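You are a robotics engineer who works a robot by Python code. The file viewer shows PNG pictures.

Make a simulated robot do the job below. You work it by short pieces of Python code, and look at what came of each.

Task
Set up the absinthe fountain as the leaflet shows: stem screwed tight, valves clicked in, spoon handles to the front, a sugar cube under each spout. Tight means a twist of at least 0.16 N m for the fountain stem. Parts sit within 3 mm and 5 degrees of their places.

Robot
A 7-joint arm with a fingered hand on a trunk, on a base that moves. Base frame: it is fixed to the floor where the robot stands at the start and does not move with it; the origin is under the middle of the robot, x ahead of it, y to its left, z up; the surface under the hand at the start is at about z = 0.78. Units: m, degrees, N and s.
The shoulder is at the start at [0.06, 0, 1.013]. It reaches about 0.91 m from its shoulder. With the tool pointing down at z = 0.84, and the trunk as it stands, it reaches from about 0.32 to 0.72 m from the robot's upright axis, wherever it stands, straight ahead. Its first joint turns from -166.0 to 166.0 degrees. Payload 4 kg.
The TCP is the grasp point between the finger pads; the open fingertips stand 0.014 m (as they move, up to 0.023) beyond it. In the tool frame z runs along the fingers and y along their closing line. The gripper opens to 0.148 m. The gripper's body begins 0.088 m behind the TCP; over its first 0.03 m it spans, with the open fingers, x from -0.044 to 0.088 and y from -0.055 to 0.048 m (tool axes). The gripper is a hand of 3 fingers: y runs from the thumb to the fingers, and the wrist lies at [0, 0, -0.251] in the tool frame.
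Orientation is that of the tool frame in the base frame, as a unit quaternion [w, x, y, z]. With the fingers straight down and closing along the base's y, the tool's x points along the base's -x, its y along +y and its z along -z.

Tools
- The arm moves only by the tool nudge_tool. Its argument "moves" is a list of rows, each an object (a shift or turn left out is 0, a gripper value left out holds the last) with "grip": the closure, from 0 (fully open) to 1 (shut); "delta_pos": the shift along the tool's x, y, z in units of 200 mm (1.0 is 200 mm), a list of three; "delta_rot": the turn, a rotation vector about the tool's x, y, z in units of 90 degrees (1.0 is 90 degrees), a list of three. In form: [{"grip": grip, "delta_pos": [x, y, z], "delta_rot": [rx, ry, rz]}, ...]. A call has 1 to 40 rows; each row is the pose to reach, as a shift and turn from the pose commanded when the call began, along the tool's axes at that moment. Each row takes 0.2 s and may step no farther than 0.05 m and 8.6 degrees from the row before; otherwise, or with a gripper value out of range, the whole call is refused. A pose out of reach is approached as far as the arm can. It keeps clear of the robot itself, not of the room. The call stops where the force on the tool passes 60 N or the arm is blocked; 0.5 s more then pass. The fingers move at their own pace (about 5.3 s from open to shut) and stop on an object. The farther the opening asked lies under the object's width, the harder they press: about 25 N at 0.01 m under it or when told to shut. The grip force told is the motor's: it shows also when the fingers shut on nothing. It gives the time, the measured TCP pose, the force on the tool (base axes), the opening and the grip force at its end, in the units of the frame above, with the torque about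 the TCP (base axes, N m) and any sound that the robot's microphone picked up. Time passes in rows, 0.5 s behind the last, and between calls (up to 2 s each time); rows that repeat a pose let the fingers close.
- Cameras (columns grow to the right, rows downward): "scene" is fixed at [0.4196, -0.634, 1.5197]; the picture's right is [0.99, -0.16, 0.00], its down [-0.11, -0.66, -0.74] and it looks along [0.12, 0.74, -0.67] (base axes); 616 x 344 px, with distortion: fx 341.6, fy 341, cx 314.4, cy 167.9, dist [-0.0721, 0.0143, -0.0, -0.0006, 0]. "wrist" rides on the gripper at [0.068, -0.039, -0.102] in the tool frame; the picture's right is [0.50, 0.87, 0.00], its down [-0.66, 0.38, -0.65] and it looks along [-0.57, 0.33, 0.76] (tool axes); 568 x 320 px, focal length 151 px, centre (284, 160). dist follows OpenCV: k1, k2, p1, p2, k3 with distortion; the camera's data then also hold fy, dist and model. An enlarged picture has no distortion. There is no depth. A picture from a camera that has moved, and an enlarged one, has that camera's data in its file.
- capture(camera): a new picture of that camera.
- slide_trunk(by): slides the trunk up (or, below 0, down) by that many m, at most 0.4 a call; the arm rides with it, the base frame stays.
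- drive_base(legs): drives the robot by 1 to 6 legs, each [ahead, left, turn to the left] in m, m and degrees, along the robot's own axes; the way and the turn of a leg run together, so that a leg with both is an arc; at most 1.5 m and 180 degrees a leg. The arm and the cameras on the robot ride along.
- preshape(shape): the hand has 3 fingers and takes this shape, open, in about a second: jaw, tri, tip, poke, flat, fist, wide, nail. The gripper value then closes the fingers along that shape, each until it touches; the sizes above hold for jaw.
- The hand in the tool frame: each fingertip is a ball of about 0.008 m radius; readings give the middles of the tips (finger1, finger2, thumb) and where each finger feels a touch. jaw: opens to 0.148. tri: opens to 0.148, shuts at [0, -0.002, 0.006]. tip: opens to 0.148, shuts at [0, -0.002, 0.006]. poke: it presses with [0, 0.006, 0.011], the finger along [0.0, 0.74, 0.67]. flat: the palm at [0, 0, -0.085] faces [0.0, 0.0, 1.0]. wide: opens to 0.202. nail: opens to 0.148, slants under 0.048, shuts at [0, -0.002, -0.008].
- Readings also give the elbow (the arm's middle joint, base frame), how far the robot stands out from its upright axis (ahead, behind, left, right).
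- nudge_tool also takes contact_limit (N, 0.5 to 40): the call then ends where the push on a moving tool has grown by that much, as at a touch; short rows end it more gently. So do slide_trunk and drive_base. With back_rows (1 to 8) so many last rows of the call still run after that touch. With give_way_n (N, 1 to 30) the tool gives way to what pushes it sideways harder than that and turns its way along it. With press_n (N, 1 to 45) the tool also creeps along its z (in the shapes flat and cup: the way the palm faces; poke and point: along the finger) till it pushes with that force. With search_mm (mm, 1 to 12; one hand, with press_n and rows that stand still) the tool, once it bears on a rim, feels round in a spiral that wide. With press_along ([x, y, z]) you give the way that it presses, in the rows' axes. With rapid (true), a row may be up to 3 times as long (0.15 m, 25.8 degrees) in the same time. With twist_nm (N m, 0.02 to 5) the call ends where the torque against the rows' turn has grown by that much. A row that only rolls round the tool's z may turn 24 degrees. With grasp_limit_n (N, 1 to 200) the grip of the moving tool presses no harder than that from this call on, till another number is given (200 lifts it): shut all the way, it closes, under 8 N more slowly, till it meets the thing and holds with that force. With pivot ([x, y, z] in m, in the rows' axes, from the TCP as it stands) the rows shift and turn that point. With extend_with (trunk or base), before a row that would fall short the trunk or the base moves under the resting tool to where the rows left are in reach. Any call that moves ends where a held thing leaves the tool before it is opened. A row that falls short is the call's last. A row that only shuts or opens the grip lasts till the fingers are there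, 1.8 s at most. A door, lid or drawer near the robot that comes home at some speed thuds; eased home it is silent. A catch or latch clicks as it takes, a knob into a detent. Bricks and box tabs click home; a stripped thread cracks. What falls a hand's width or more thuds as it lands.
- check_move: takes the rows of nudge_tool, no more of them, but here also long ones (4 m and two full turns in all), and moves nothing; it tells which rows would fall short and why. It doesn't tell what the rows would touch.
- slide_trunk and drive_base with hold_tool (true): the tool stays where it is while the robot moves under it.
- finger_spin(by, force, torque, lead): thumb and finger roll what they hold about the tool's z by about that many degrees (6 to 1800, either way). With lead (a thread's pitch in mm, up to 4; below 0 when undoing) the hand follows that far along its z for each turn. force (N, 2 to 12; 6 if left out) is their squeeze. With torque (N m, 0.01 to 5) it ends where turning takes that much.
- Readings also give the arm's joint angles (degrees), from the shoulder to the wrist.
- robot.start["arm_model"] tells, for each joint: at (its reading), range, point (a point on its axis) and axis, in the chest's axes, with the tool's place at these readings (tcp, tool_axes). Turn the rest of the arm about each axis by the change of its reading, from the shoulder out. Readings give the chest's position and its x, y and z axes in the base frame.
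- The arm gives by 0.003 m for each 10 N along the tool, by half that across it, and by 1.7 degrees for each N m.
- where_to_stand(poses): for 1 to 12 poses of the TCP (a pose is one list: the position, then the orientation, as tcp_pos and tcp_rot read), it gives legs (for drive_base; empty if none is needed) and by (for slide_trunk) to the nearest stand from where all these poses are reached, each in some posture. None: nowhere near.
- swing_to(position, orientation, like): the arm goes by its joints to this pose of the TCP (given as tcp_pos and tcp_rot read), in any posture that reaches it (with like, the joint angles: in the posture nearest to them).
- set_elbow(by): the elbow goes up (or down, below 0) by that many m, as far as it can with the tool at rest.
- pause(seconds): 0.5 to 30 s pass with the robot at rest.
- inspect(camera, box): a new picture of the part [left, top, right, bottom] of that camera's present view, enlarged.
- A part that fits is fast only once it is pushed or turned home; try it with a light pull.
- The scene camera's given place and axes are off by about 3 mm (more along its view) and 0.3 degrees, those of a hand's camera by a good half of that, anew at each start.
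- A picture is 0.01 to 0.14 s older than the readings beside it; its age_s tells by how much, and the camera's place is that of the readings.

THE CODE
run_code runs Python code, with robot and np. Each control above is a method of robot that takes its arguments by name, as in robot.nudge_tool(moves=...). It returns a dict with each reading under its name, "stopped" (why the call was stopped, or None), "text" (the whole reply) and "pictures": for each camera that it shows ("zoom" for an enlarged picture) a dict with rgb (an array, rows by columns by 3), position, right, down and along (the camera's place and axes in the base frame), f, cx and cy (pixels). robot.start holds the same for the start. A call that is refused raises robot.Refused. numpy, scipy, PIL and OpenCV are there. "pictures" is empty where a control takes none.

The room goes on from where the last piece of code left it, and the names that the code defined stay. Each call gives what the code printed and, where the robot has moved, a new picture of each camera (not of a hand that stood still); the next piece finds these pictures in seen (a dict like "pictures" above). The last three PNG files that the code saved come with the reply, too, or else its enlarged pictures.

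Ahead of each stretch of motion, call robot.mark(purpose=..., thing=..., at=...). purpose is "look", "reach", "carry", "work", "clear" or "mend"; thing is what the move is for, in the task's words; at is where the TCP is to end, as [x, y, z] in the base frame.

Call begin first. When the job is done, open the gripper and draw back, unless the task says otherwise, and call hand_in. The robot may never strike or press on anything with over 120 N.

Request:
begin()

```text
The code runs in /workdir/runs/start0.
time_s: 0.0
tcp_pos: [0.3319, -0.2148, 1.0955]
tcp_rot: [0.0, 0.0, 1.0, 0.0]
force: [-0.2, 0.3, 0.0]
torque: [0.02, 0.03, 0.01]
grip_width: 0.1481
grip_force: 0.1
shape: jaw
fingertips: [[0.0709, 0.0414, 0.0059], [-0.0718, 0.041, 0.0061], [0.0, -0.0816, 0.0058]]
joint angles: [-2.6, -3.3, -39.1, 99.6, -2.1, 82.9, -126.2]
elbow: [0.0707, -0.0228, 1.3489]
trunk travel left (down, up): [-0.448, 0.142]
robot x, y, heading: [-0.0054, 0.0025, 0.1]
stands out: [0.414, 0.285, 0.326, 0.307]
chest position: [-0.0004, 0.0008, 1.0126]
chest axes: [[1.0, 0.0, 0.0], [0.0, 1.0, 0.0], [0.0, 0.0, 1.0]]
at 0 s; pictures: scene, wrist
```

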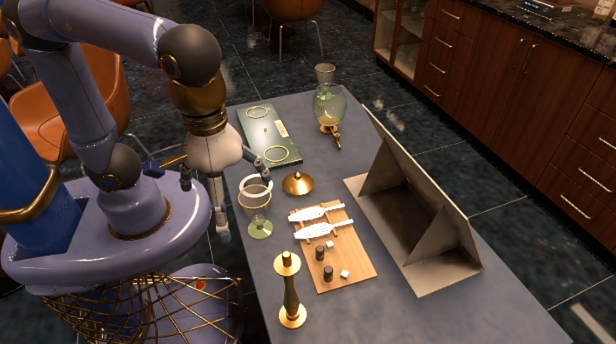

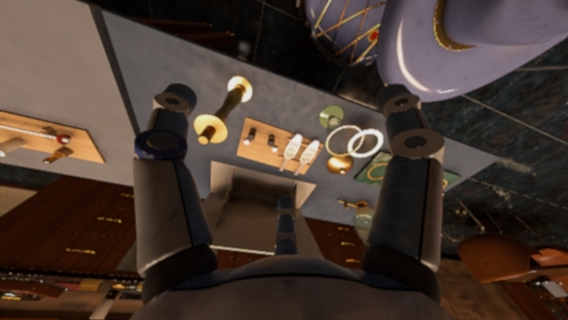

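```python
from PIL import Image
import json
print({k:v for k,v in robot.start.items() if k not in('pictures','text')})
for c,p in robot.start['pictures'].items(): print(c,{k:v for k,v in p.items() if k!='rgb'})
def zoom(cam,box,name):
    r=robot.inspect(camera=cam,box=box)
    p=r['pictures']['zoom']
    Image.fromarray(p['rgb']).save(name)
    print(p['rgb'].shape,{k:v for k,v in p.items() if k!='rgb'})
    return p
z1=zoom('scene',[220,50,380,180],'a.png')
z2=zoom('scene',[220,160,390,340],'b.png')
z3=zoom('scene',[330,90,500,310],'c.png')
```

```text
{'stopped': None, 'time_s': 0.0, 'tcp_pos': [0.3319, -0.2148, 1.0955], 'tcp_rot': [0.0, 0.0, 1.0, 0.0], 'force': [-0.2, 0.3, 0.0], 'torque': [0.02, 0.03, 0.01], 'grip_width': 0.1481, 'grip_force': 0.1, 'shape': 'jaw', 'fingertips': [[0.0709, 0.0414, 0.0059], [-0.0718, 0.041, 0.0061], [0.0, -0.0816, 0.0058]], 'joint angles': [-2.6, -3.3, -39.1, 99.6, -2.1, 82.9, -126.2], 'elbow': [0.0707, -0.0228, 1.3489], 'trunk travel left (down, up)': [-0.448, 0.142], 'robot x, y, heading': [-0.0054, 0.0025, 0.1], 'stands out': [0.414, 0.285, 0.326, 0.307], 'chest position': [-0.0004, 0.0008, 1.0126], 'chest axes': [[1.0, 0.0, 0.0], [0.0, 1.0, 0.0], [0.0, 0.0, 1.0]], 'arm_model': {'at': [-2.58, -3.26, -39.13, 99.63, -2.08, 82.9, -126.25], 'range': [[-164.0, 164.0], [-84.0, 118.0], [-147.0, 147.0], [2.0, 147.0], [-164.0, 164.0], [-115.0, 115.0], [-172.0, 172.0]], 'point': [[0.06, 0.0, -0.1617], [0.06, 0.0, 0.0002], [0.0543, -0.0003, 0.101], [0.0702, -0.0226, 0.3379], [0.1558, -0.0871, 0.3613], [0.3318, -0.2161, 0.3341], [0.3318, -0.2161, 0.2641]], 'axis': [[0.0, 0.0, -1.0], [-0.0451, 0.999, 0.0], [-0.0568, -0.0026, 0.9984], [0.5945, 0.8033, 0.0359], [0.8003, -0.5867, -0.1235], [0.5912, 0.8065, -0.0001], [0.0, 0.0, -1.0]], 'slides': [False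, False, False, False, False, False, False], 'tcp': [0.3318, -0.2161, 0.0834], 'tool_axes': [[-1.0, 0.0, 0.0], [0.0, 1.0, 0.0], [0.0, 0.0, -1.0]]}}
scene {'position': array([ 0.4196, -0.634 ,  1.5197]), 'right': array([ 0.9867, -0.1627,  0.    ]), 'down': array([-0.1085, -0.6582, -0.745 ]), 'along': array([ 0.1212,  0.7351, -0.6671]), 'f': 341.6, 'cx': 314.4, 'cy': 167.9, 'fy': 341.0, 'dist': array([-0.0721,  0.0143, -0.    , -0.0006,  0.    ]), 'model': 'radial', 'age_s': 0.084}
wrist {'position': array([ 0.2646, -0.2558,  1.1977]), 'right': array([-4.994e-01,  8.663e-01, -6.000e-04]), 'down': array([0.6562, 0.3787, 0.6527]), 'along': array([ 0.5656,  0.3256, -0.7577]), 'f': 151.4, 'cx': 284.0, 'cy': 160.0, 'age_s': 0.103}
(346, 616, 3) {'position': array([ 0.4196, -0.634 ,  1.5197]), 'right': array([ 0.9867, -0.1627,  0.    ]), 'down': array([-0.1085, -0.6582, -0.745 ]), 'along': array([ 0.1212,  0.7351, -0.6671]), 'f': 897.0, 'cx': 346.3, 'cy': 314.3, 'age_s': 0.084}
(346, 616, 3) {'position': array([ 0.4196, -0.634 ,  1.5197]), 'right': array([ 0.9867, -0.1627,  0.    ]), 'down': array([-0.1085, -0.6582, -0.745 ]), 'along': array([ 0.1212,  0.7351, -0.6671]), 'f': 641.8, 'cx': 325.9, 'cy': 14.9, 'age_s': 0.084}
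(346, 616, 3) {'position': array([ 0.4196, -0.634 ,  1.5197]), 'right': array([ 0.9867, -0.1627,  0.    ]), 'down': array([-0.1085, -0.6582, -0.745 ]), 'along': array([ 0.1212,  0.7351, -0.6671]), 'f': 520.8, 'cx': 149.6, 'cy': 121.9, 'age_s': 0.084}
at 0 s; pictures: a.png, b.png, c.png
```

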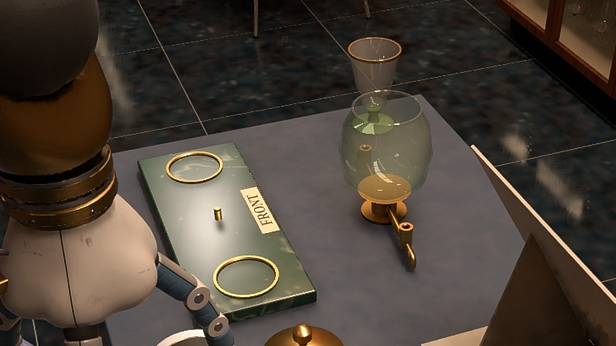

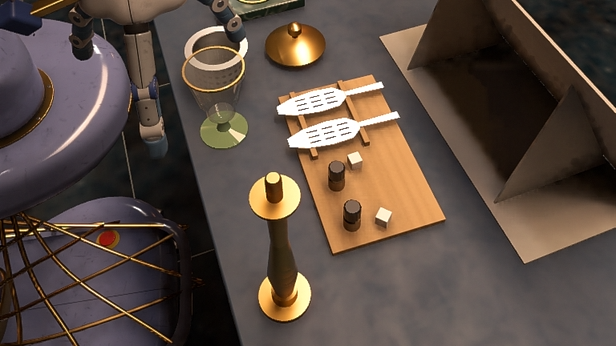

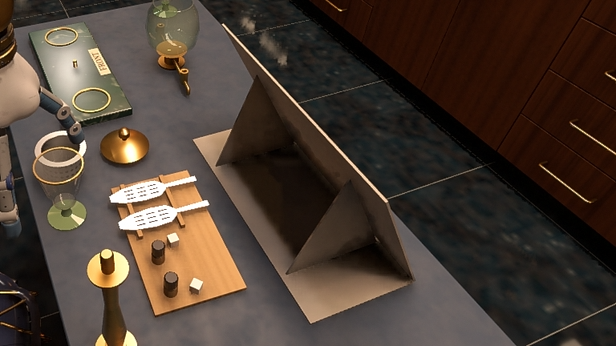

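```python
def zoom(cam,box,name,s=2):
    r=robot.inspect(camera=cam,box=box)
    p=r['pictures']['zoom']
    im=Image.fromarray(p['rgb']); im=im.resize((im.width*s,im.height*s),Image.LANCZOS); im.save(name)
    print(name,p['rgb'].shape,{k:v for k,v in p.items() if k in('f','cx','cy')})
    return p
z1=zoom('wrist',[180,60,400,240],'a.png')
z2=zoom('wrist',[0,0,284,200],'b.png')
z3=zoom('wrist',[284,80,568,260],'c.png')
```

```text
a.png (320, 568, 3) {'f': 269.1, 'cx': 273.3, 'cy': 177.8}
b.png (320, 568, 3) {'f': 242.2, 'cx': 454.4, 'cy': 256.0}
c.png (320, 568, 3) {'f': 269.1, 'cx': 63.1, 'cy': 142.2}
at 0 s; pictures: a.png, b.png, c.png
```

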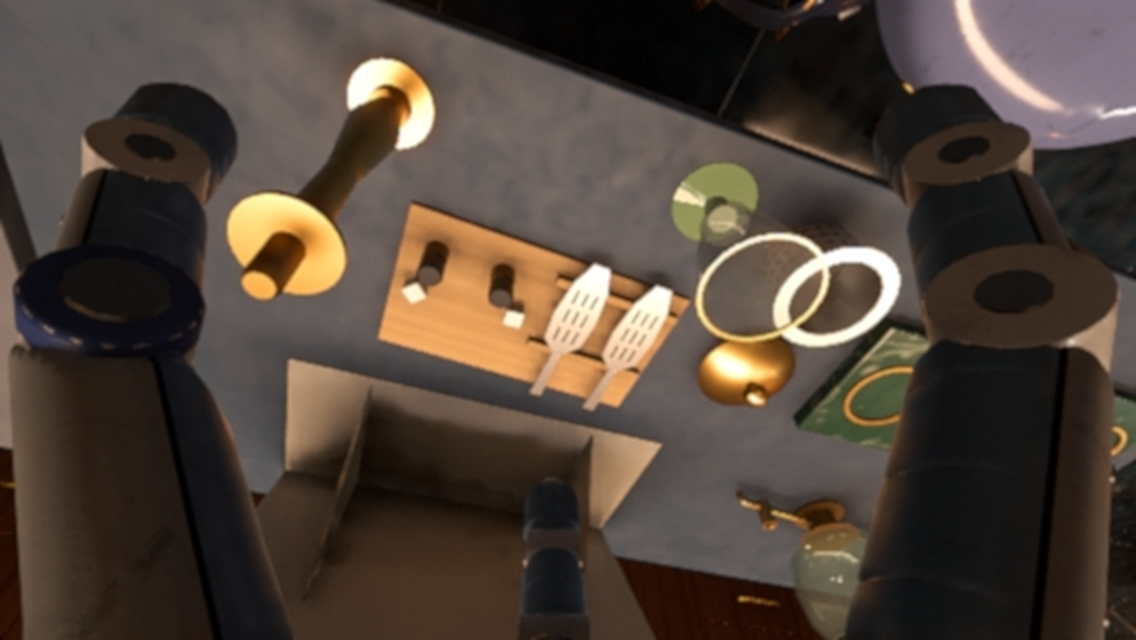

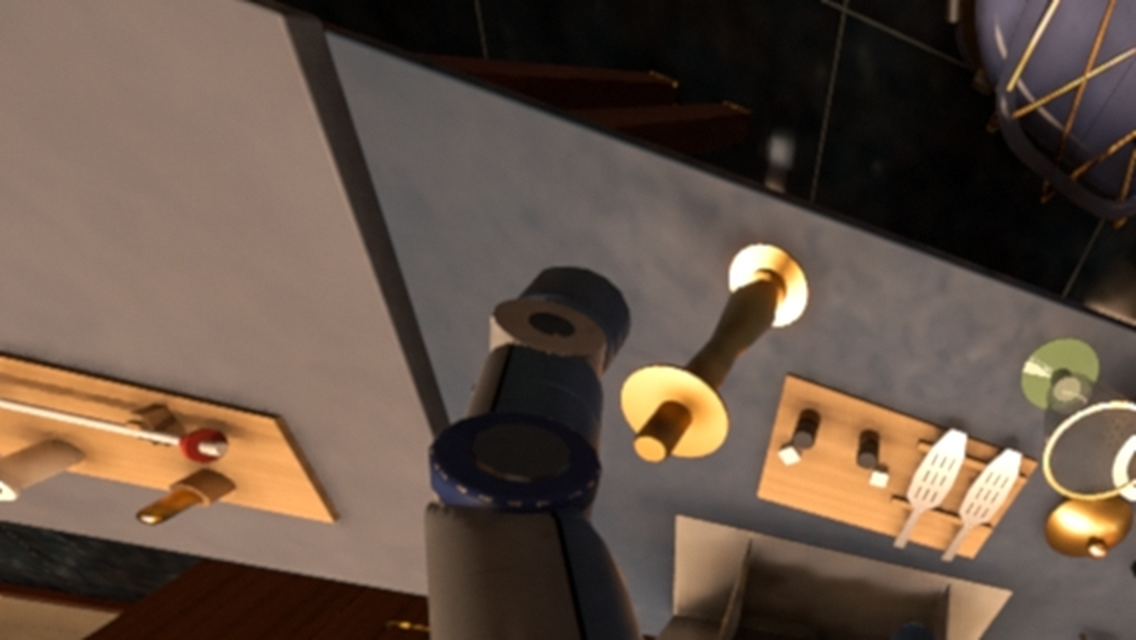

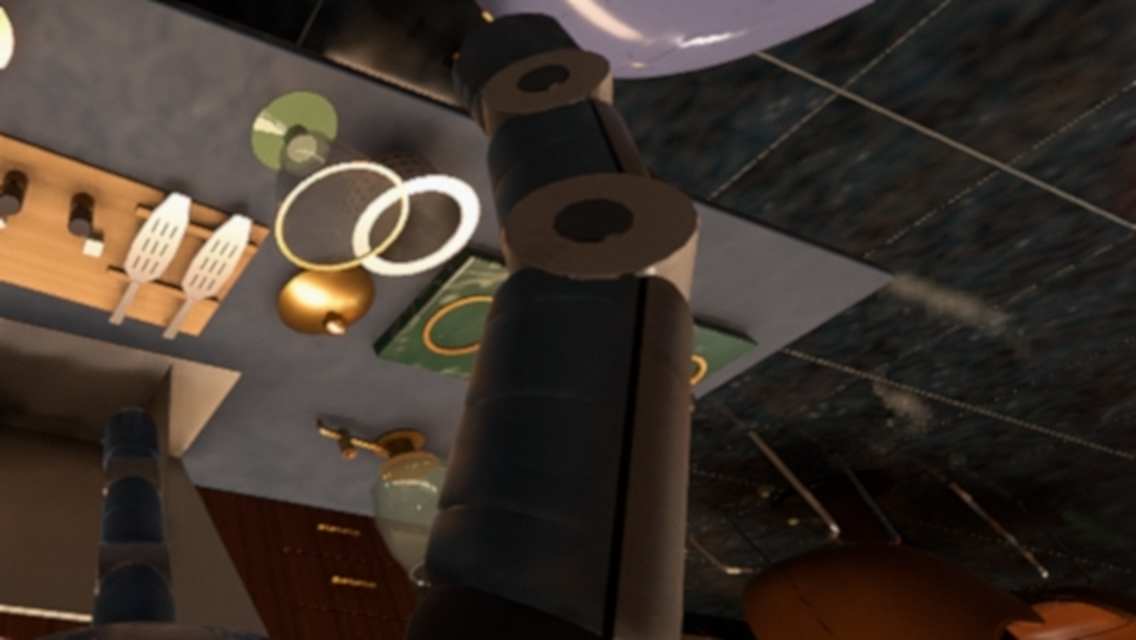

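```python
import cv2
from scipy.spatial.transform import Rotation as Rot
from scipy.optimize import least_squares
np.set_printoptions(precision=4,suppress=True,linewidth=150)
def camR(p):
    R=np.array([p['right'],p['down'],p['along']],float)
    u,s,vt=np.linalg.svd(R); return u@vt
def ray(p,u,v):
    if 'dist' in p and p.get('dist') is not None:
        K=np.array([[p['f'],0,p['cx']],[0,p.get('fy',p['f']),p['cy']],[0,0,1]])
        x,y=cv2.undistortPoints(np.array([[[u,v]]],float),K,np.array(p['dist'],float))[0,0]
    else: x,y=(u-p['cx'])/p['f'],(v-p['cy'])/p['f']
    d=camR(p).T@np.array([x,y,1.]); return np.array(p['position'],float),d/np.linalg.norm(d)
def onz(p,u,v,z):
    o,d=ray(p,u,v); return o+d*(z-o[2])/d[2]
def proj(p,X):
    X=np.atleast_2d(np.array(X,float)); c=(X-np.array(p['position']))@camR(p).T
    x=c[:,0]/c[:,2]; y=c[:,1]/c[:,2]
    if 'dist' in p and p.get('dist') is not None:
        k1,k2,p1,p2,k3=p['dist']; r2=x*x+y*y; rad=1+k1*r2+k2*r2**2+k3*r2**3
        x,y=x*rad+2*p1*x*y+p2*(r2+2*x*x), y*rad+p1*(r2+2*y*y)+2*p2*x*y
    return np.c_[p['f']*x+p['cx'],p.get('fy',p['f'])*y+p['cy']]
def tri(obs):
    A=np.zeros((3,3));b=np.zeros(3);L=[]
    for p,u,v in obs:
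        o,d=ray(p,u,v);M=np.eye(3)-np.outer(d,d);A+=M;b+=M@o;L.append((o,M))
    X=np.linalg.solve(A,b); return X,[round(float(np.linalg.norm(M@(X-o)))*1000,1) for o,M in L]
S0=robot.start['pictures']['scene']; W0=robot.start['pictures']['wrist']
WZ0=z1
for n,(u,v) in dict(leafbase1=(343,180),leafbase2=(417,298),leafbase3=(483,270),stem=(293,316),glass1=(260,229),lid=(298,184),jar=(329,128),glass2=(325,94),tbl1=(345,85),tbl2=(226,107),tbl3=(268,343),tbl4=(570,343),board1=(318,293),board2=(377,277),board3=(343,200)).items():
    print(n,onz(S0,u,v,0.78))
print(tri([(S0,417,298),(WZ0,288/2,360/2)]))
print(tri([(S0,343,180),(WZ0,662/2,443/2)]))
print(tri([(S0,287,254),(WZ0,260/2,285/2)]))
print(tri([(S0,298,171.5),(WZ0,756/2,396/2)]))
a=zoom('scene',[295,55,365,155],'a.png')
b=zoom('scene',[230,95,310,175],'b.png')
c=zoom('scene',[280,195,385,295],'c.png')
```

```text
leafbase1 [0.6329 0.1105 0.78  ]
leafbase2 [ 0.7141 -0.3015  0.78  ]
leafbase3 [ 0.9045 -0.2617  0.78  ]
stem [ 0.4277 -0.2954  0.78  ]
glass1 [ 0.3679 -0.0406  0.78  ]
lid [0.492  0.1157 0.78  ]
jar [0.6443 0.3933 0.78  ]
glass2 [0.6767 0.6448 0.78  ]
tbl1 [0.7804 0.7098 0.78  ]
tbl2 [0.2582 0.6089 0.78  ]
tbl3 [ 0.3691 -0.3452  0.78  ]
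tbl4 [ 1.0022 -0.4626  0.78  ]
board1 [ 0.4914 -0.25    0.78  ]
board2 [ 0.6387 -0.2329  0.78  ]
board3 [0.6139 0.0275 0.78  ]
(array([ 0.7123, -0.3036,  0.7833]), [0.7, 0.7])
(array([0.6358, 0.1206, 0.7697]), [0.2, 0.2])
(array([ 0.4266, -0.2945,  1.0169]), [2.0, 2.0])
(array([0.4938, 0.1233, 0.8172]), [5.9, 5.9])
a.png (346, 616, 3) {'f': 1168.5, 'cx': 253.8, 'cy': 390.6}
b.png (346, 616, 3) {'f': 1467.7, 'cx': 499.8, 'cy': 315.8}
c.png (346, 616, 3) {'f': 1161.4, 'cx': 245.2, 'cy': -92.4}
at 0 s; pictures: a.png, b.png, c.png
```

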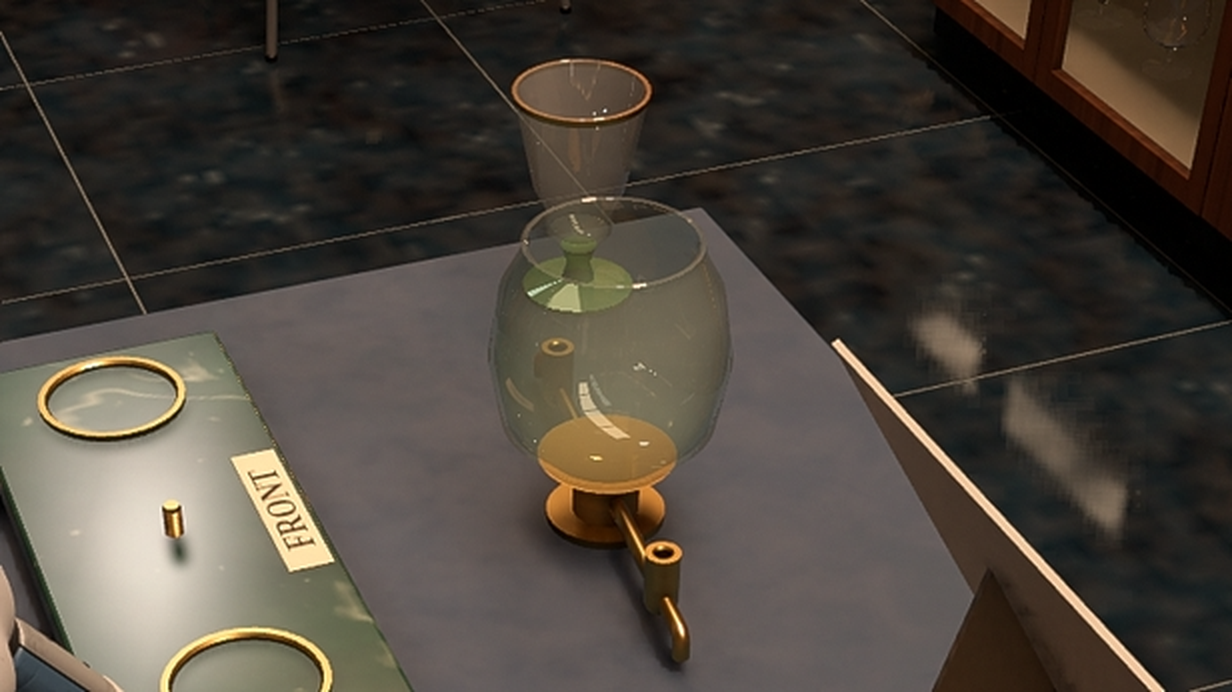

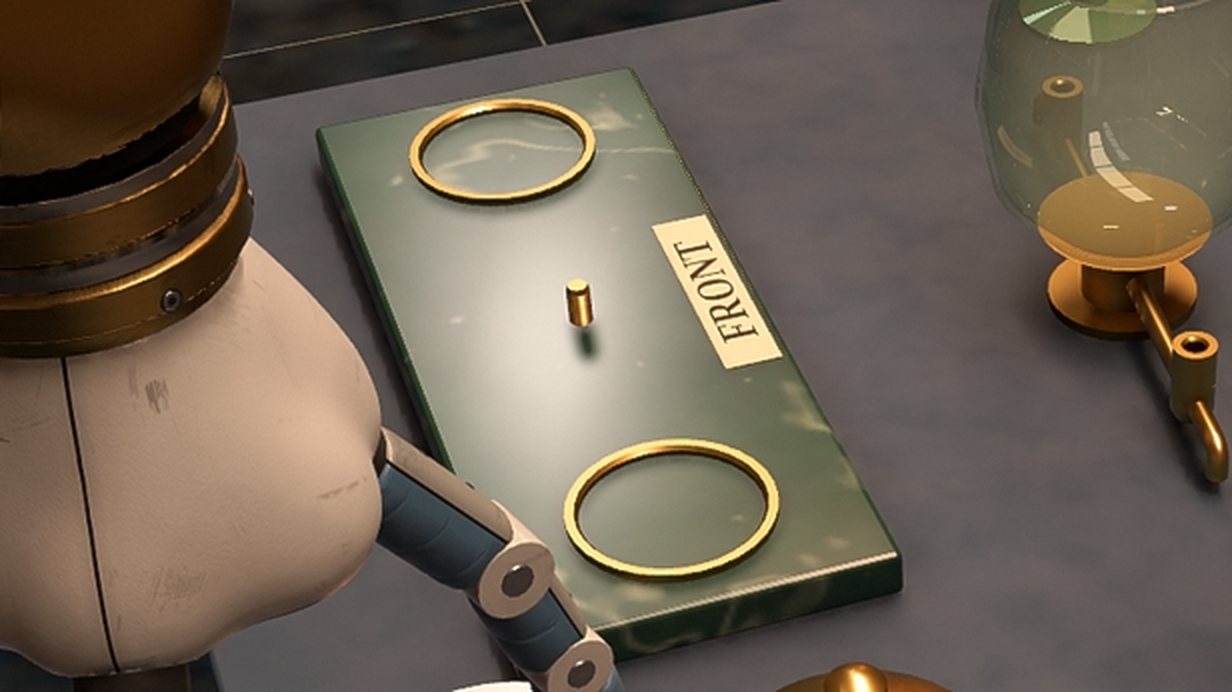

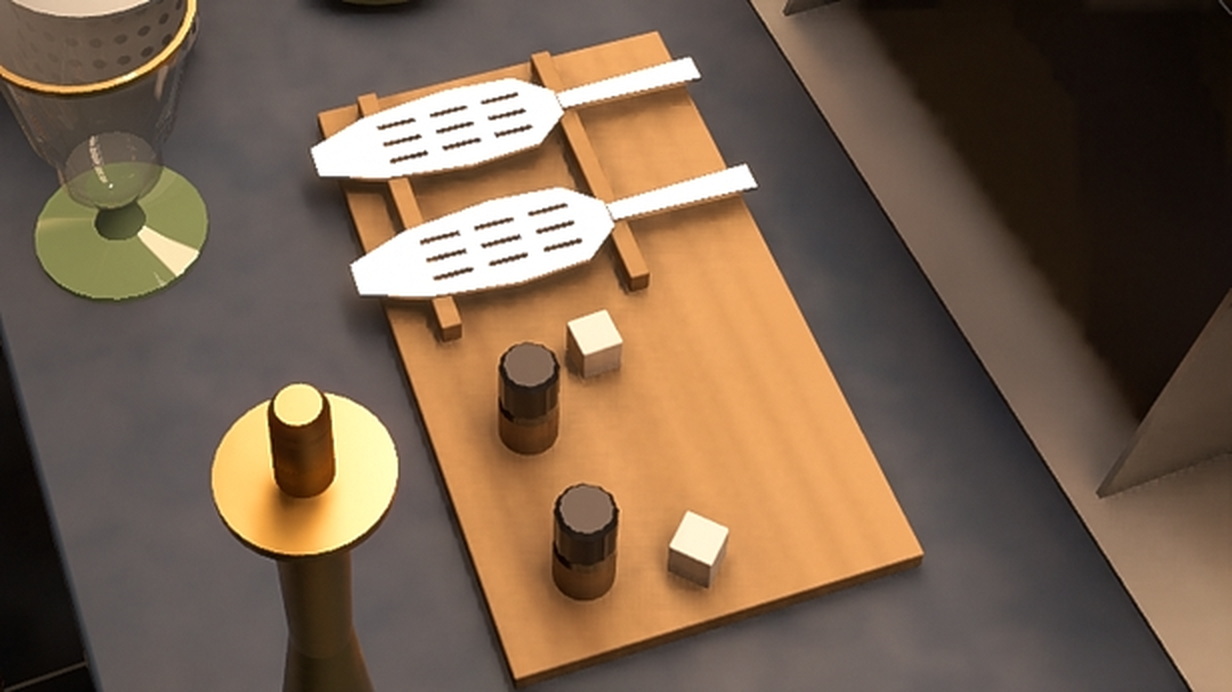

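```python
a=zoom('scene',[400,190,500,305],'a.png')
b=zoom('scene',[330,95,420,205],'b.png')
c=zoom('scene',[0,100,300,344],'c.png')
```

```text
a.png (346, 616, 3) {'f': 988.5, 'cx': -94.3, 'cy': -64.4}
b.png (346, 616, 3) {'f': 1064.2, 'cx': 117.2, 'cy': 229.8}
c.png (346, 616, 3) {'f': 453.0, 'cx': 447.3, 'cy': 95.4}
at 0 s; pictures: a.png, b.png, c.png
```

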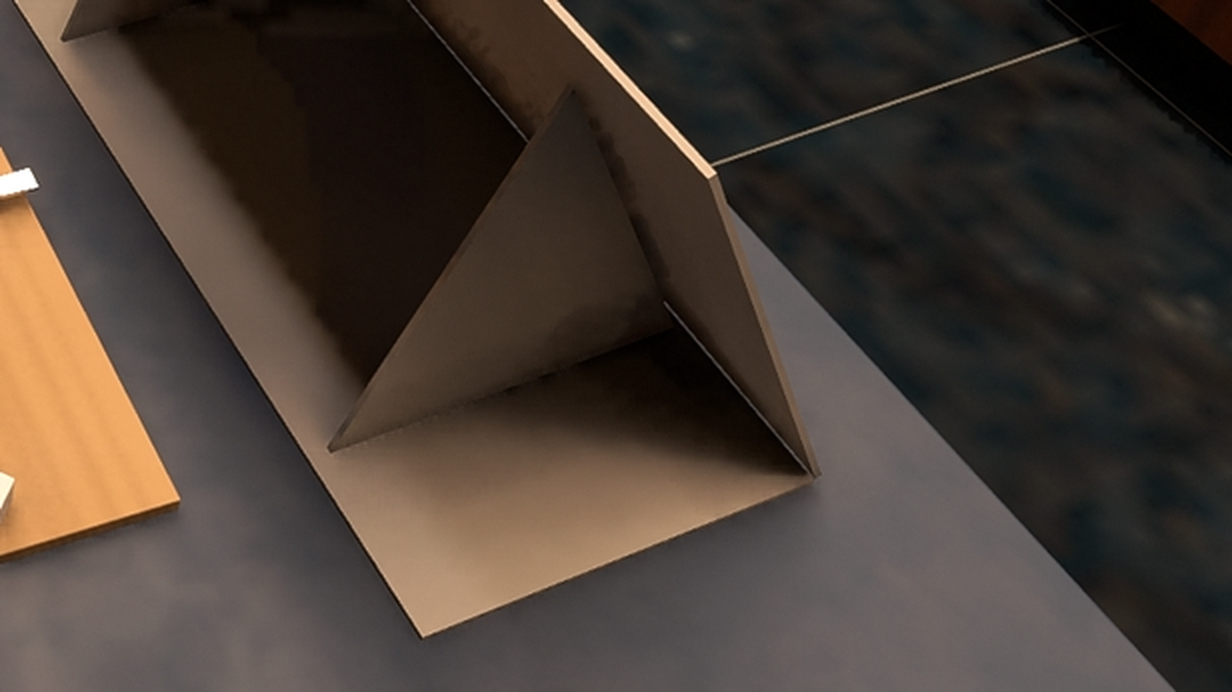

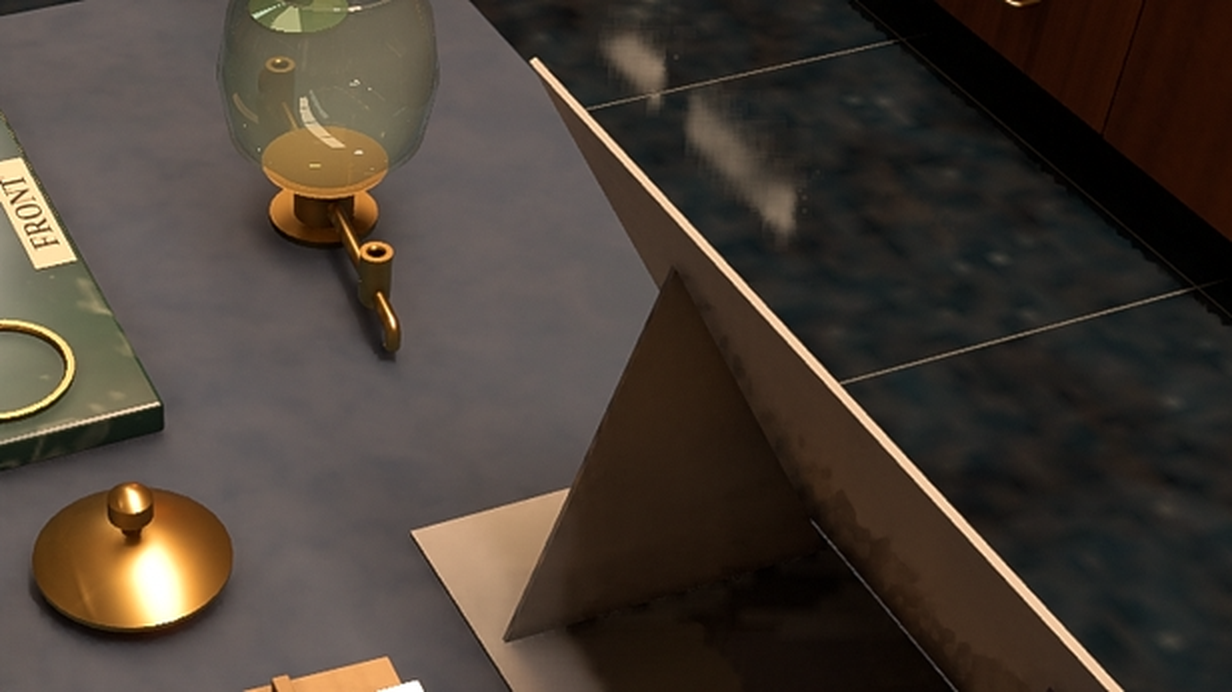

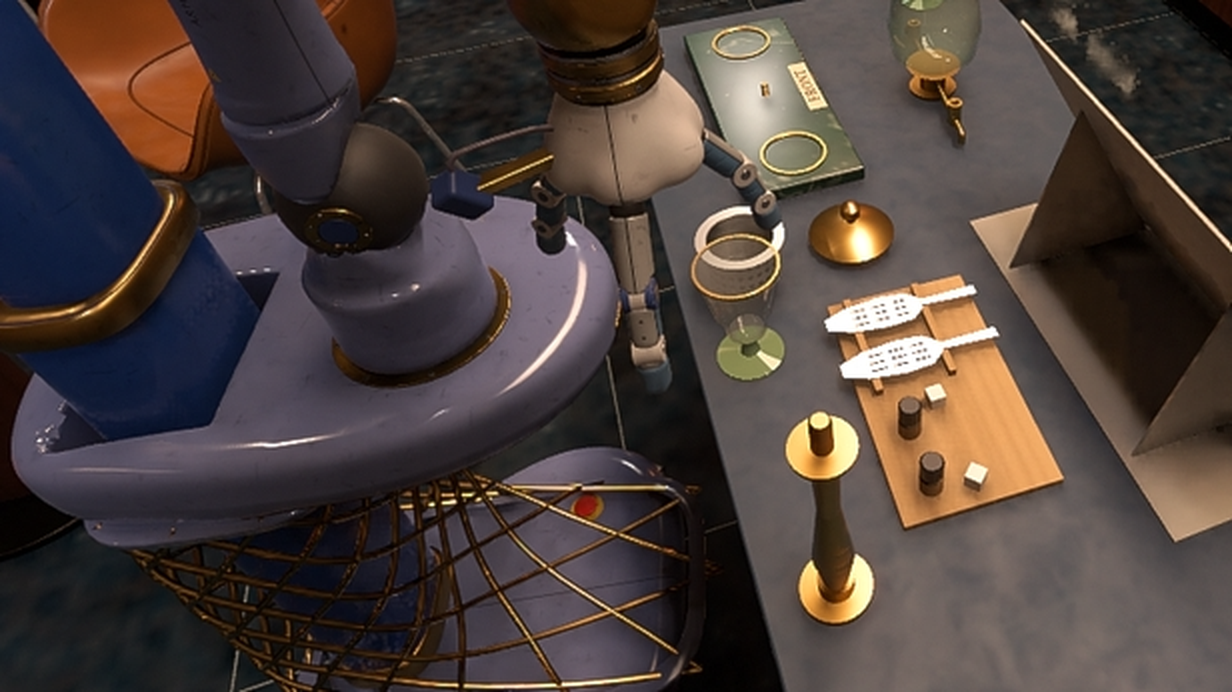

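```python
def h(u,v,s=2): return ((u+0.5)/s-0.5,(v+0.5)/s-0.5)
A=onz(a,*h(423,637),0.781); B=onz(a,*h(815,477),0.781); C=onz(b,*h(411,532),0.781)
print(A,B,C)
e=(C-A);e/=np.linalg.norm(e); print(np.degrees(np.arctan2(e[1],e[0])))
def onplane(p,u,v,P,n):
    o,d=ray(p,u,v); return o+d*((P-o)@n)/(d@n)
T1=onplane(a,*h(715,177),A,e);T2=onplane(b,*h(535,58),C,e);print(T1,T2)
print('table edge',onz(c,*h(668,270),.78),onz(c,*h(783,690),.78),onz(a,*h(735,210),.78),onz(a,*h(1175,690),.78))
AM=robot.start['arm_model']
def fk(q,chest=np.array([0,0,1.0126]),CR=np.eye(3),pts=False):
    Rr=np.eye(3);t=np.zeros(3);P=[]
    for i in range(7):
        ax=np.array(AM['axis'][i],float);ax/=np.linalg.norm(ax);p=np.array(AM['point'][i])
        P.append(CR@(Rr@p+t)+chest)
        Ri=Rot.from_rotvec(ax*np.radians(q[i]-AM['at'][i])).as_matrix()
        t=Rr@(p-Ri@p)+t;Rr=Rr@Ri
    pos=CR@(Rr@np.array(AM['tcp'])+t)+chest;R=CR@Rr@np.array(AM['tool_axes']).T
    return (pos,R,P) if pts else (pos,R)
P=np.array(AM['point']);print(np.linalg.norm(P[3]-P[1]),np.linalg.norm(P[5]-P[3]))
for q4 in (2,10,20,30,40): 
    q=list(AM['at']);q[3]=q4;_,_,PP=fk(q,pts=True);print(q4,np.linalg.norm(PP[5]-PP[1]))
help(robot.check_move)
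```

```text
[ 0.7166 -0.3016  0.781 ] [ 0.9053 -0.2618  0.781 ] [0.6321 0.1123 0.781 ]
101.53776723553149
[ 0.7581 -0.2931  1.0428] [0.6729 0.1206 1.0449]
table edge [0.2826 0.0924 0.78  ] [ 0.378  -0.3642  0.78  ] [ 0.944  -0.1252  0.78  ] [ 0.9933 -0.3682  0.78  ]
0.3386090518577435 0.3254093575790346
2 0.6611669650549161
10 0.6638441857735911
20 0.662644415325931
30 0.6564035340638624
40 0.6451690971394314
Help on function call in module __main__:

call(**given)
at 0 s; pictures: none, as the robot has not moved
```

```python
from scipy.spatial.transform import Slerp
ST={'r':robot.start}
def q2R(q): return Rot.from_quat([q[1],q[2],q[3],q[0]]).as_matrix()
def R2q(R):
    x,y,z,w=Rot.from_matrix(R).as_quat(); return [float(w),float(x),float(y),float(z)]
def cur(): return np.array(ST['r']['tcp_pos'],float),q2R(ST['r']['tcp_rot'])
def show(r,keys=('stopped','time_s','tcp_pos','tcp_rot','force','torque','grip_width','grip_force','fingertips','joint angles','robot x, y, heading','chest position')):
    ST['r']=r
    print('; '.join(f"{k}: {r[k]}" for k in keys if k in r))
    ex={k:v for k,v in r.items() if k not in keys and k not in('text','pictures','shape','elbow','trunk travel left (down, up)','stands out','chest axes')}
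    if ex: print('   extra',ex)
    return r
RD=np.diag([-1.,1,-1])
def Rz(a): return Rot.from_euler('z',a,degrees=True).as_matrix()
def Rax(ax,a): ax=np.array(ax,float); return Rot.from_rotvec(ax/np.linalg.norm(ax)*np.radians(a)).as_matrix()
def down(yaw,tilt=0,az=0):
    # yaw about base z from the start orientation; tool z leans by tilt toward azimuth az
    return Rax([np.sin(np.radians(az)),-np.cos(np.radians(az)),0],tilt)@Rz(yaw)@RD
def rows_of(poses,base=None):
    p0,R0=base if base is not None else cur(); out=[]
    for P in poses:
        p,R=P[0],P[1]
        d={'delta_pos':[float(x) for x in R0.T@(np.array(p)-p0)/0.2],'delta_rot':[float(x) for x in Rot.from_matrix(R0.T@R).as_rotvec()/(np.pi/2)]}
        if len(P)>2 and P[2] is not None: d['grip']=float(P[2])
        out.append(d)
    return out
def path(wps,step=0.045,rstep=8.0,smooth=2.0,start=None,ease=2):
    # wps: list of (pos,R); polyline in pose space with rounded corners, eased ends
    p0,R0=start if start is not None else cur()
    P=[p0]+[np.array(w[0],float) for w in wps]; Rs=[R0]+[w[1] for w in wps]
    s=[0]
    for i in range(1,len(P)):
        s.append(s[-1]+max(np.linalg.norm(P[i]-P[i-1])/step,np.degrees(Rot.from_matrix(Rs[i-1].T@Rs[i]).magnitude())/rstep,1e-3))
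    L=s[-1]; N=max(int(L*20),40); t=np.linspace(0,L,N+1); t[-1]=L
    X=np.stack([np.interp(t,s,np.array(P)[:,k]) for k in range(3)],1)
    Q=Slerp(s,Rot.from_matrix(np.array(Rs)))(t).as_quat()
    for i in range(1,len(Q)):
        if Q[i]@Q[i-1]<0: Q[i]*=-1
    Y=np.c_[X,Q]; w=min(int(smooth*N/L/2),N//2)
    if w>0 and len(wps)>1:
        Yp=np.r_[2*Y[0]-Y[w:0:-1],Y,2*Y[-1]-Y[-2:-w-2:-1]]; k=np.hanning(2*w+3)[1:-1];k/=k.sum()
        Y=np.stack([np.convolve(Yp[:,j],k,'valid') for j in range(7)],1)
    n=max(1,int(np.ceil(L)))
    while True:
        v=np.array([min(1,(i+1)/(ease+1),(n-i)/(ease+1)) for i in range(n)])
        if v.sum()>=L: break
        n+=1
    tt=np.cumsum(v)/v.sum()*L
    Z=np.stack([np.interp(tt,t,Y[:,j]) for j in range(7)],1)
    return [[z[:3],Rot.from_quat(z[3:]).as_matrix(),None] for z in Z]
def run(poses,grip=None,**kw):
    if grip is not None: poses[0][2]=grip
    r=None;base=cur()
    for i in range(0,len(poses),40):
        ch=poses[i:i+40]
        r=show(robot.nudge_tool(moves=rows_of(ch,base),**kw)); base=(np.array(ch[-1][0]),ch[-1][1])
        if r['stopped']: break
    return r
def chk(poses):
    k=max(1,int(np.ceil(len(poses)/40))); ps=poses[::-1][::k][::-1]
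    print(len(poses),robot.check_move(moves=rows_of(ps))['text'])
LO=np.array(AM['range'])[:,0];HI=np.array(AM['range'])[:,1]
def ik(p,R,q0,chest,CR=np.eye(3),w=1e-4):
    q0=np.clip(np.array(q0,float),LO+1e-3,HI-1e-3)
    def f(q):
        pp,RR=fk(q,np.array(chest),CR); return np.r_[pp-p,0.25*Rot.from_matrix(R.T@RR).as_rotvec(),w*(q-q0)]
    s=least_squares(f,q0,bounds=(LO,HI)); return s.x,np.linalg.norm(f(s.x)[:6])
def simpath(poses,q0=None,chest=None,CR=None,every=4):
    q=np.array(ST['r']['joint angles'] if q0 is None else q0); chest=ST['r']['chest position'] if chest is None else chest
    CR=np.array(ST['r']['chest axes']).T if CR is None else CR
    for i,P in enumerate(poses):
        q,e=ik(P[0],P[1],q,chest,CR)
        if i%every==0 or i==len(poses)-1 or e>0.003: print(i,np.round(P[0],3),np.round(q),round(e,4))
    return q
CAMP=RD.T@(W0['position']-np.array(robot.start['tcp_pos'])); CAMR=camR(W0)@RD
def wcam(p,R):
    M=CAMR@R.T; return dict(position=p+R@CAMP,right=M[0],down=M[1],along=M[2],f=151.4,cx=284.,cy=160.)
Rl=down(-199,27,5); pl=np.array([0.785,-0.07,1.125])
print('wrist',pl-0.251*Rl[:,2],np.linalg.norm(pl-0.251*Rl[:,2]-[0.06,0,1.15]))
D=C+(B-A)
print(wcam(pl,Rl)['position'],proj(wcam(pl,Rl),[T1,T2,B,D]))
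p0,R0=cur(); p1=p0+[0,0,0.135]
ps=path([([0.47,-0.17,1.21],down(-70,5,5)),([0.63,-0.12,1.18],down(-140,16,5)),(pl,Rl)],start=(p1,R0))
q=simpath(ps,chest=[0,0,1.0126+0.135])
tips=np.array(robot.start['fingertips'])
for P in ps[-12:]: print((P[0]+tips@P[1].T).round(3).tolist())
```

```text
wrist [ 0.6715 -0.0799  1.3486] 0.6478874828633502
[ 0.8073 -0.0579  1.2515] [[421.3955 182.9117]
 [136.9525 195.1123]
 [349.6653 101.9519]
 [205.3619 104.3326]]
0 [ 0.337 -0.213  1.23 ] [  -3.   -3.  -39.   99.   -2.   83. -123.] 0.0
4 [ 0.393 -0.195  1.221] [ -4.   4. -38.  95.   4.  81. -94.] 0.0
8 [ 0.454 -0.175  1.212] [ -8.  11. -39.  89.  10.  78. -61.] 0.0
12 [ 0.521 -0.154  1.2  ] [ -9.  20. -41.  82.  19.  77. -31.] 0.0
16 [ 0.591 -0.132  1.187] [-11.  29. -44.  74.  29.  74.   0.] 0.0
20 [ 0.665 -0.109  1.168] [-12.  39. -46.  64.  38.  72.  32.] 0.0
24 [ 0.745 -0.083  1.139] [ -9.  51. -46.  49.  48.  69.  67.] 0.0001
27 [ 0.785 -0.07   1.125] [ -7.  59. -47.  37.  51.  69.  87.] 0.0001
[[0.663, -0.095, 1.2], [0.588, -0.214, 1.177], [0.525, -0.088, 1.168]]
[[0.685, -0.1, 1.199], [0.595, -0.208, 1.171], [0.549, -0.073, 1.165]]
[[0.705, -0.105, 1.197], [0.603, -0.199, 1.165], [0.575, -0.06, 1.162]]
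[[0.725, -0.11, 1.193], [0.613, -0.189, 1.156], [0.602, -0.047, 1.158]]
[[0.745, -0.114, 1.187], [0.624, -0.177, 1.144], [0.631, -0.035, 1.154]]
[[0.763, -0.118, 1.181], [0.637, -0.164, 1.133], [0.661, -0.025, 1.15]]
[[0.78, -0.122, 1.174], [0.65, -0.149, 1.122], [0.691, -0.016, 1.147]]
[[0.796, -0.126, 1.167], [0.665, -0.134, 1.112], [0.721, -0.008, 1.143]]
[[0.81, -0.129, 1.159], [0.68, -0.118, 1.101], [0.751, -0.001, 1.14]]
[[0.824, -0.131, 1.151], [0.697, -0.101, 1.092], [0.781, 0.004, 1.138]]
[[0.832, -0.132, 1.145], [0.709, -0.09, 1.085], [0.801, 0.006, 1.136]]
[[0.836, -0.132, 1.142], [0.715, -0.084, 1.082], [0.811, 0.007, 1.135]]
at 0 s; pictures: none, as the robot has not moved
```

```python
Rl=down(-199,25,5); pl=np.array([0.78,-0.07,1.13])
robot.mark(purpose='look',thing='leaflet',at=pl.tolist())
r=show(robot.slide_trunk(by=0.135))
ps=path([([0.47,-0.17,1.21],down(-70,5,5)),([0.63,-0.12,1.18],down(-140,15,5)),(pl,Rl)])
chk(ps)
r=run(ps)
print(r['text'])
L0=r['pictures']
a=zoom('wrist',[130,70,440,230],'a.png')
```

```text
stopped: None; time_s: 2.2; tcp_pos: [0.3314, -0.2155, 1.2301]; tcp_rot: [0.0, 0.0, 1.0, 0.0]; force: [0.1, -0.7, -0.3]; torque: [-0.03, 0.05, -0.04]; grip_width: 0.1481; grip_force: 0.1; fingertips: [[0.0709, 0.0414, 0.0059], [-0.0718, 0.041, 0.0061], [0.0, -0.0816, 0.0058]]; joint angles: [-2.9, -3.3, -39.4, 99.7, -2.1, 82.9, -126.2]; robot x, y, heading: [-0.0054, 0.0025, 0.1]; chest position: [0.0002, -0.0003, 1.1478]
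28 would fall short: row 25 (row 25: the arm is stretched; short by 0.019 m and 293.0 degrees; another posture of the arm reaches the last pose; with extend_with the robot looks for a place from which the rows are in reach)
fingertips at the last pose, as now bent (base frame): [[0.832, -0.133, 1.146], [0.71, -0.085, 1.091], [0.807, 0.007, 1.139]]
stopped: None; time_s: 8.4; tcp_pos: [0.7814, -0.0704, 1.1297]; tcp_rot: [-0.055, 0.963, -0.161, 0.209]; force: [0.1, -0.5, -0.9]; torque: [0.01, 0.03, 0.02]; grip_width: 0.1481; grip_force: 0.1; fingertips: [[0.0709, 0.0414, 0.0059], [-0.0718, 0.041, 0.0061], [0.0, -0.0816, 0.0058]]; joint angles: [-4.1, 60.0, -45.5, 31.2, 48.3, 73.5, 90.3]; robot x, y, heading: [-0.0054, 0.0025, 0.1]; chest position: [0.0004, -0.0003, 1.1478]
   extra {"joints allow a turn about the tool's z of": [80.0, -270.0]}
time_s: 8.4
tcp_pos: [0.7814, -0.0704, 1.1297]
tcp_rot: [-0.055, 0.963, -0.161, 0.209]
force: [0.1, -0.5, -0.9]
torque: [0.01, 0.03, 0.02]
grip_width: 0.1481
grip_force: 0.1
shape: jaw
fingertips: [[0.0709, 0.0414, 0.0059], [-0.0718, 0.041, 0.0061], [0.0, -0.0816, 0.0058]]
joint angles: [-4.1, 60.0, -45.5, 31.2, 48.3, 73.5, 90.3]
elbow: [0.3645, -0.0021, 1.2898]
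joints allow a turn about the tool's z of: [80.0, -270.0]
trunk travel left (down, up): [-0.583, 0.007]
robot x, y, heading: [-0.0054, 0.0025, 0.1]
stands out: [0.846, 0.285, 0.326, 0.261]
chest position: [0.0004, -0.0003, 1.1478]
chest axes: [[1.0, 0.0, -0.0002], [0.0, 1.0, 0.0], [0.0002, 0.0, 1.0]]
a.png (320, 568, 3) {'f': 277.4, 'cx': 282.2, 'cy': 178.3}
at 8 s; pictures: scene, wrist, a.png
```

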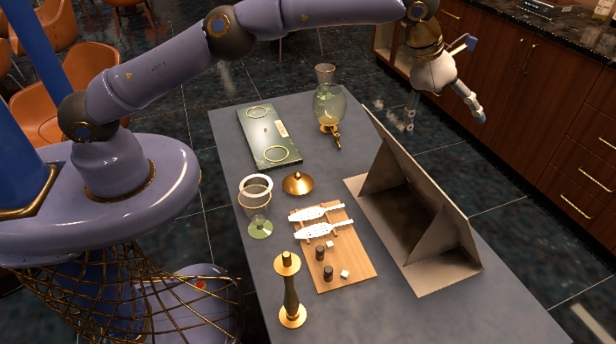

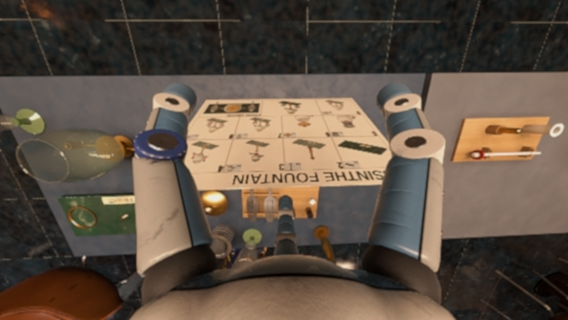

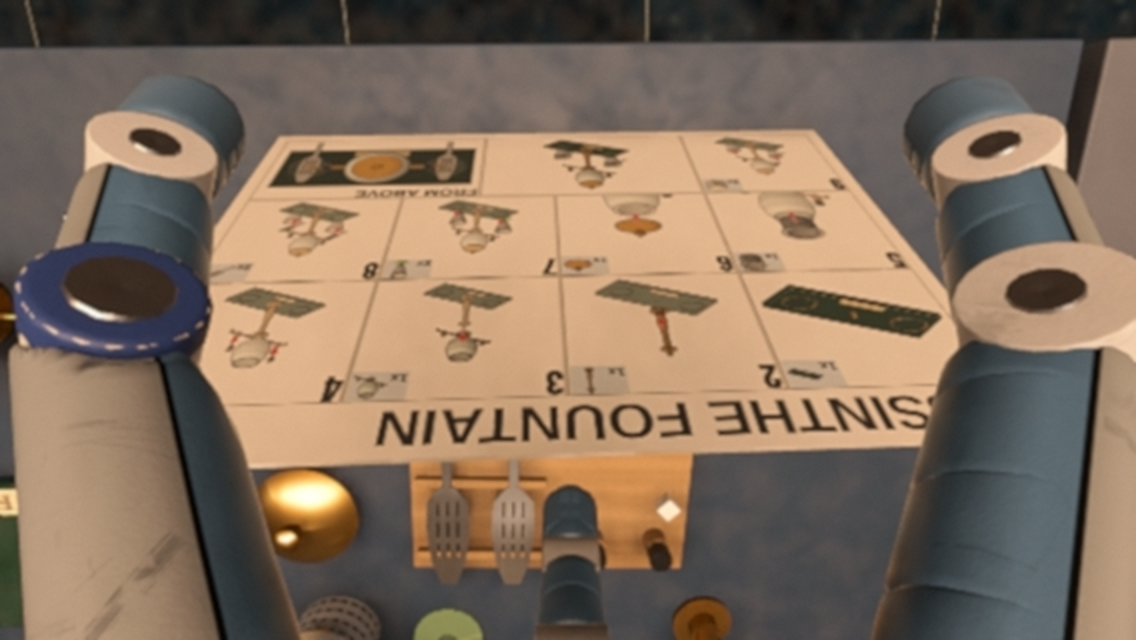

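```python
def tiles(cam,box,w,hh):
    out=[]
    nx=int(np.ceil((box[2]-box[0]-w)/(w*0.92)))+1; ny=int(np.ceil((box[3]-box[1]-hh)/(hh*0.92)))+1
    for x in np.linspace(box[0],box[2]-w,max(nx,1)):
        for y in np.linspace(box[1],box[3]-hh,max(ny,1)):
            out.append(robot.inspect(camera=cam,box=[int(x),int(y),int(x)+w,int(y)+hh])['pictures']['zoom'])
    return out
def sample(ts,X):
    sh=X.shape[:2];acc=np.zeros(sh+(3,));ww=np.zeros(sh)
    for t in ts:
        uv=proj(t,X.reshape(-1,3)).reshape(sh+(2,)).astype(np.float32);H,W=t['rgb'].shape[:2]
        w=np.clip(np.minimum(np.minimum(uv[...,0]-1,W-2-uv[...,0]),np.minimum(uv[...,1]-1,H-2-uv[...,1])),0,20)
        if w.max()<=0: continue
        acc+=cv2.remap(t['rgb'],uv[...,0],uv[...,1],cv2.INTER_CUBIC)*w[...,None];ww+=w
    return (acc/np.maximum(ww,1e-6)[...,None]).clip(0,255).astype(np.uint8)
LT=tiles('wrist',[0,80,400,270],92,52)
print(len(LT),LT[0]['f'])
ex=(T2-T1);ey=(B-T1)
gx,gy=np.meshgrid(np.linspace(-0.03,1.03,1800),np.linspace(-0.03,1.05,1300))
img=sample(LT,T1+gx[...,None]*ex+gy[...,None]*ey)
Image.fromarray(img).save('a.png')
LEAF=img
```

```text
20 931.5
at 8 s; pictures: a.png
```

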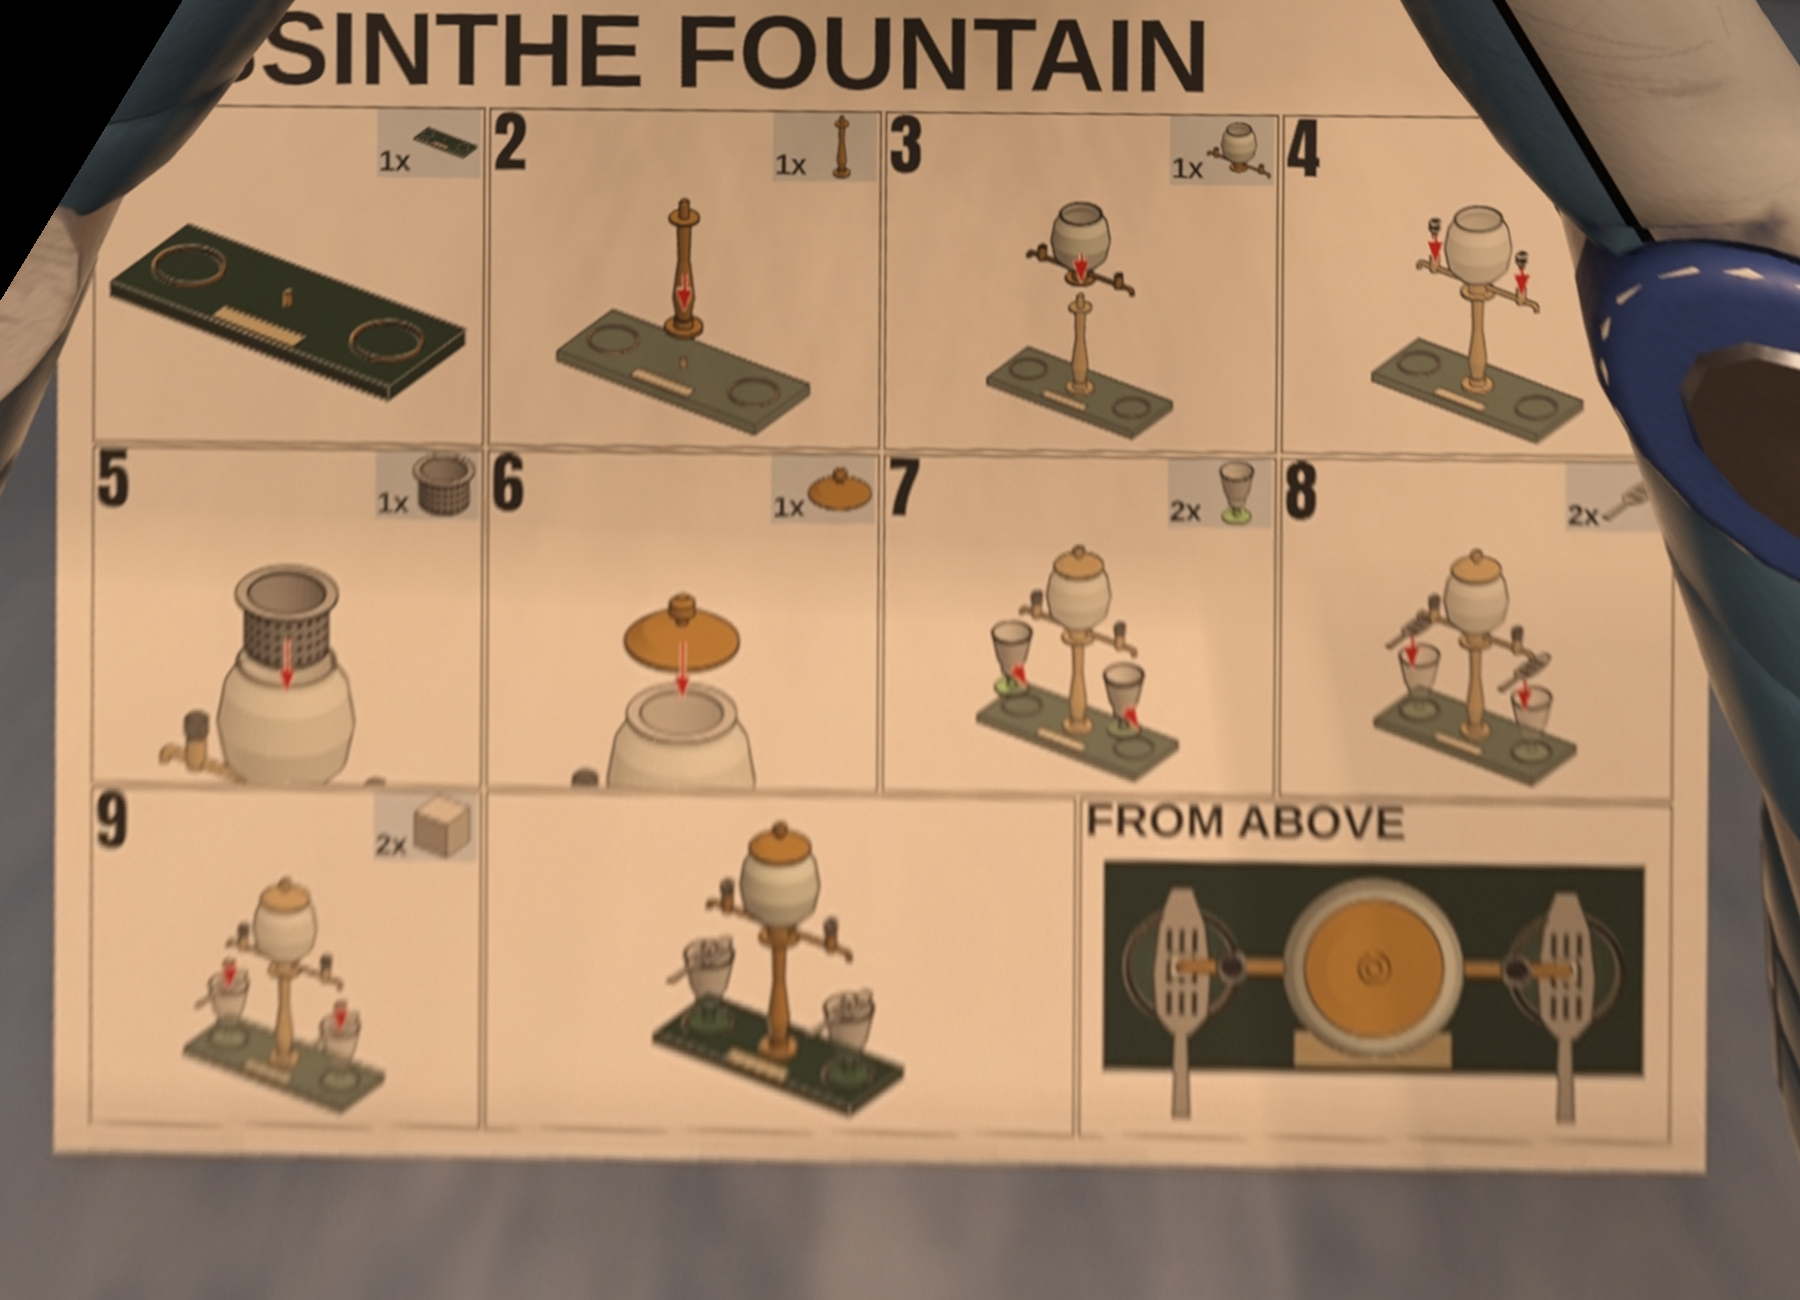

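```python
LT2=LT+tiles('wrist',[180,92,395,175],92,52)+tiles('wrist',[183,90,398,173],92,52)+tiles('wrist',[186,88,393,171],92,52)
def leaf(x0,y0,x1,y1,s):
    gx,gy=np.meshgrid(-0.03+1.06*np.arange(x0,x1,1/s)/1799,-0.03+1.08*np.arange(y0,y1,1/s)/1299)
    return sample(LT2,T1+gx[...,None]*ex+gy[...,None]*ey)
Image.fromarray(leaf(1080,830,1680,1140,3)).save('a.png')
Image.fromarray(leaf(950,110,1620,450,2.7)).save('b.png')
Image.fromarray(leaf(150,790,950,1130,2.3)).save('c.png')
```

```text
at 8 s; pictures: a.png, b.png, c.png
```

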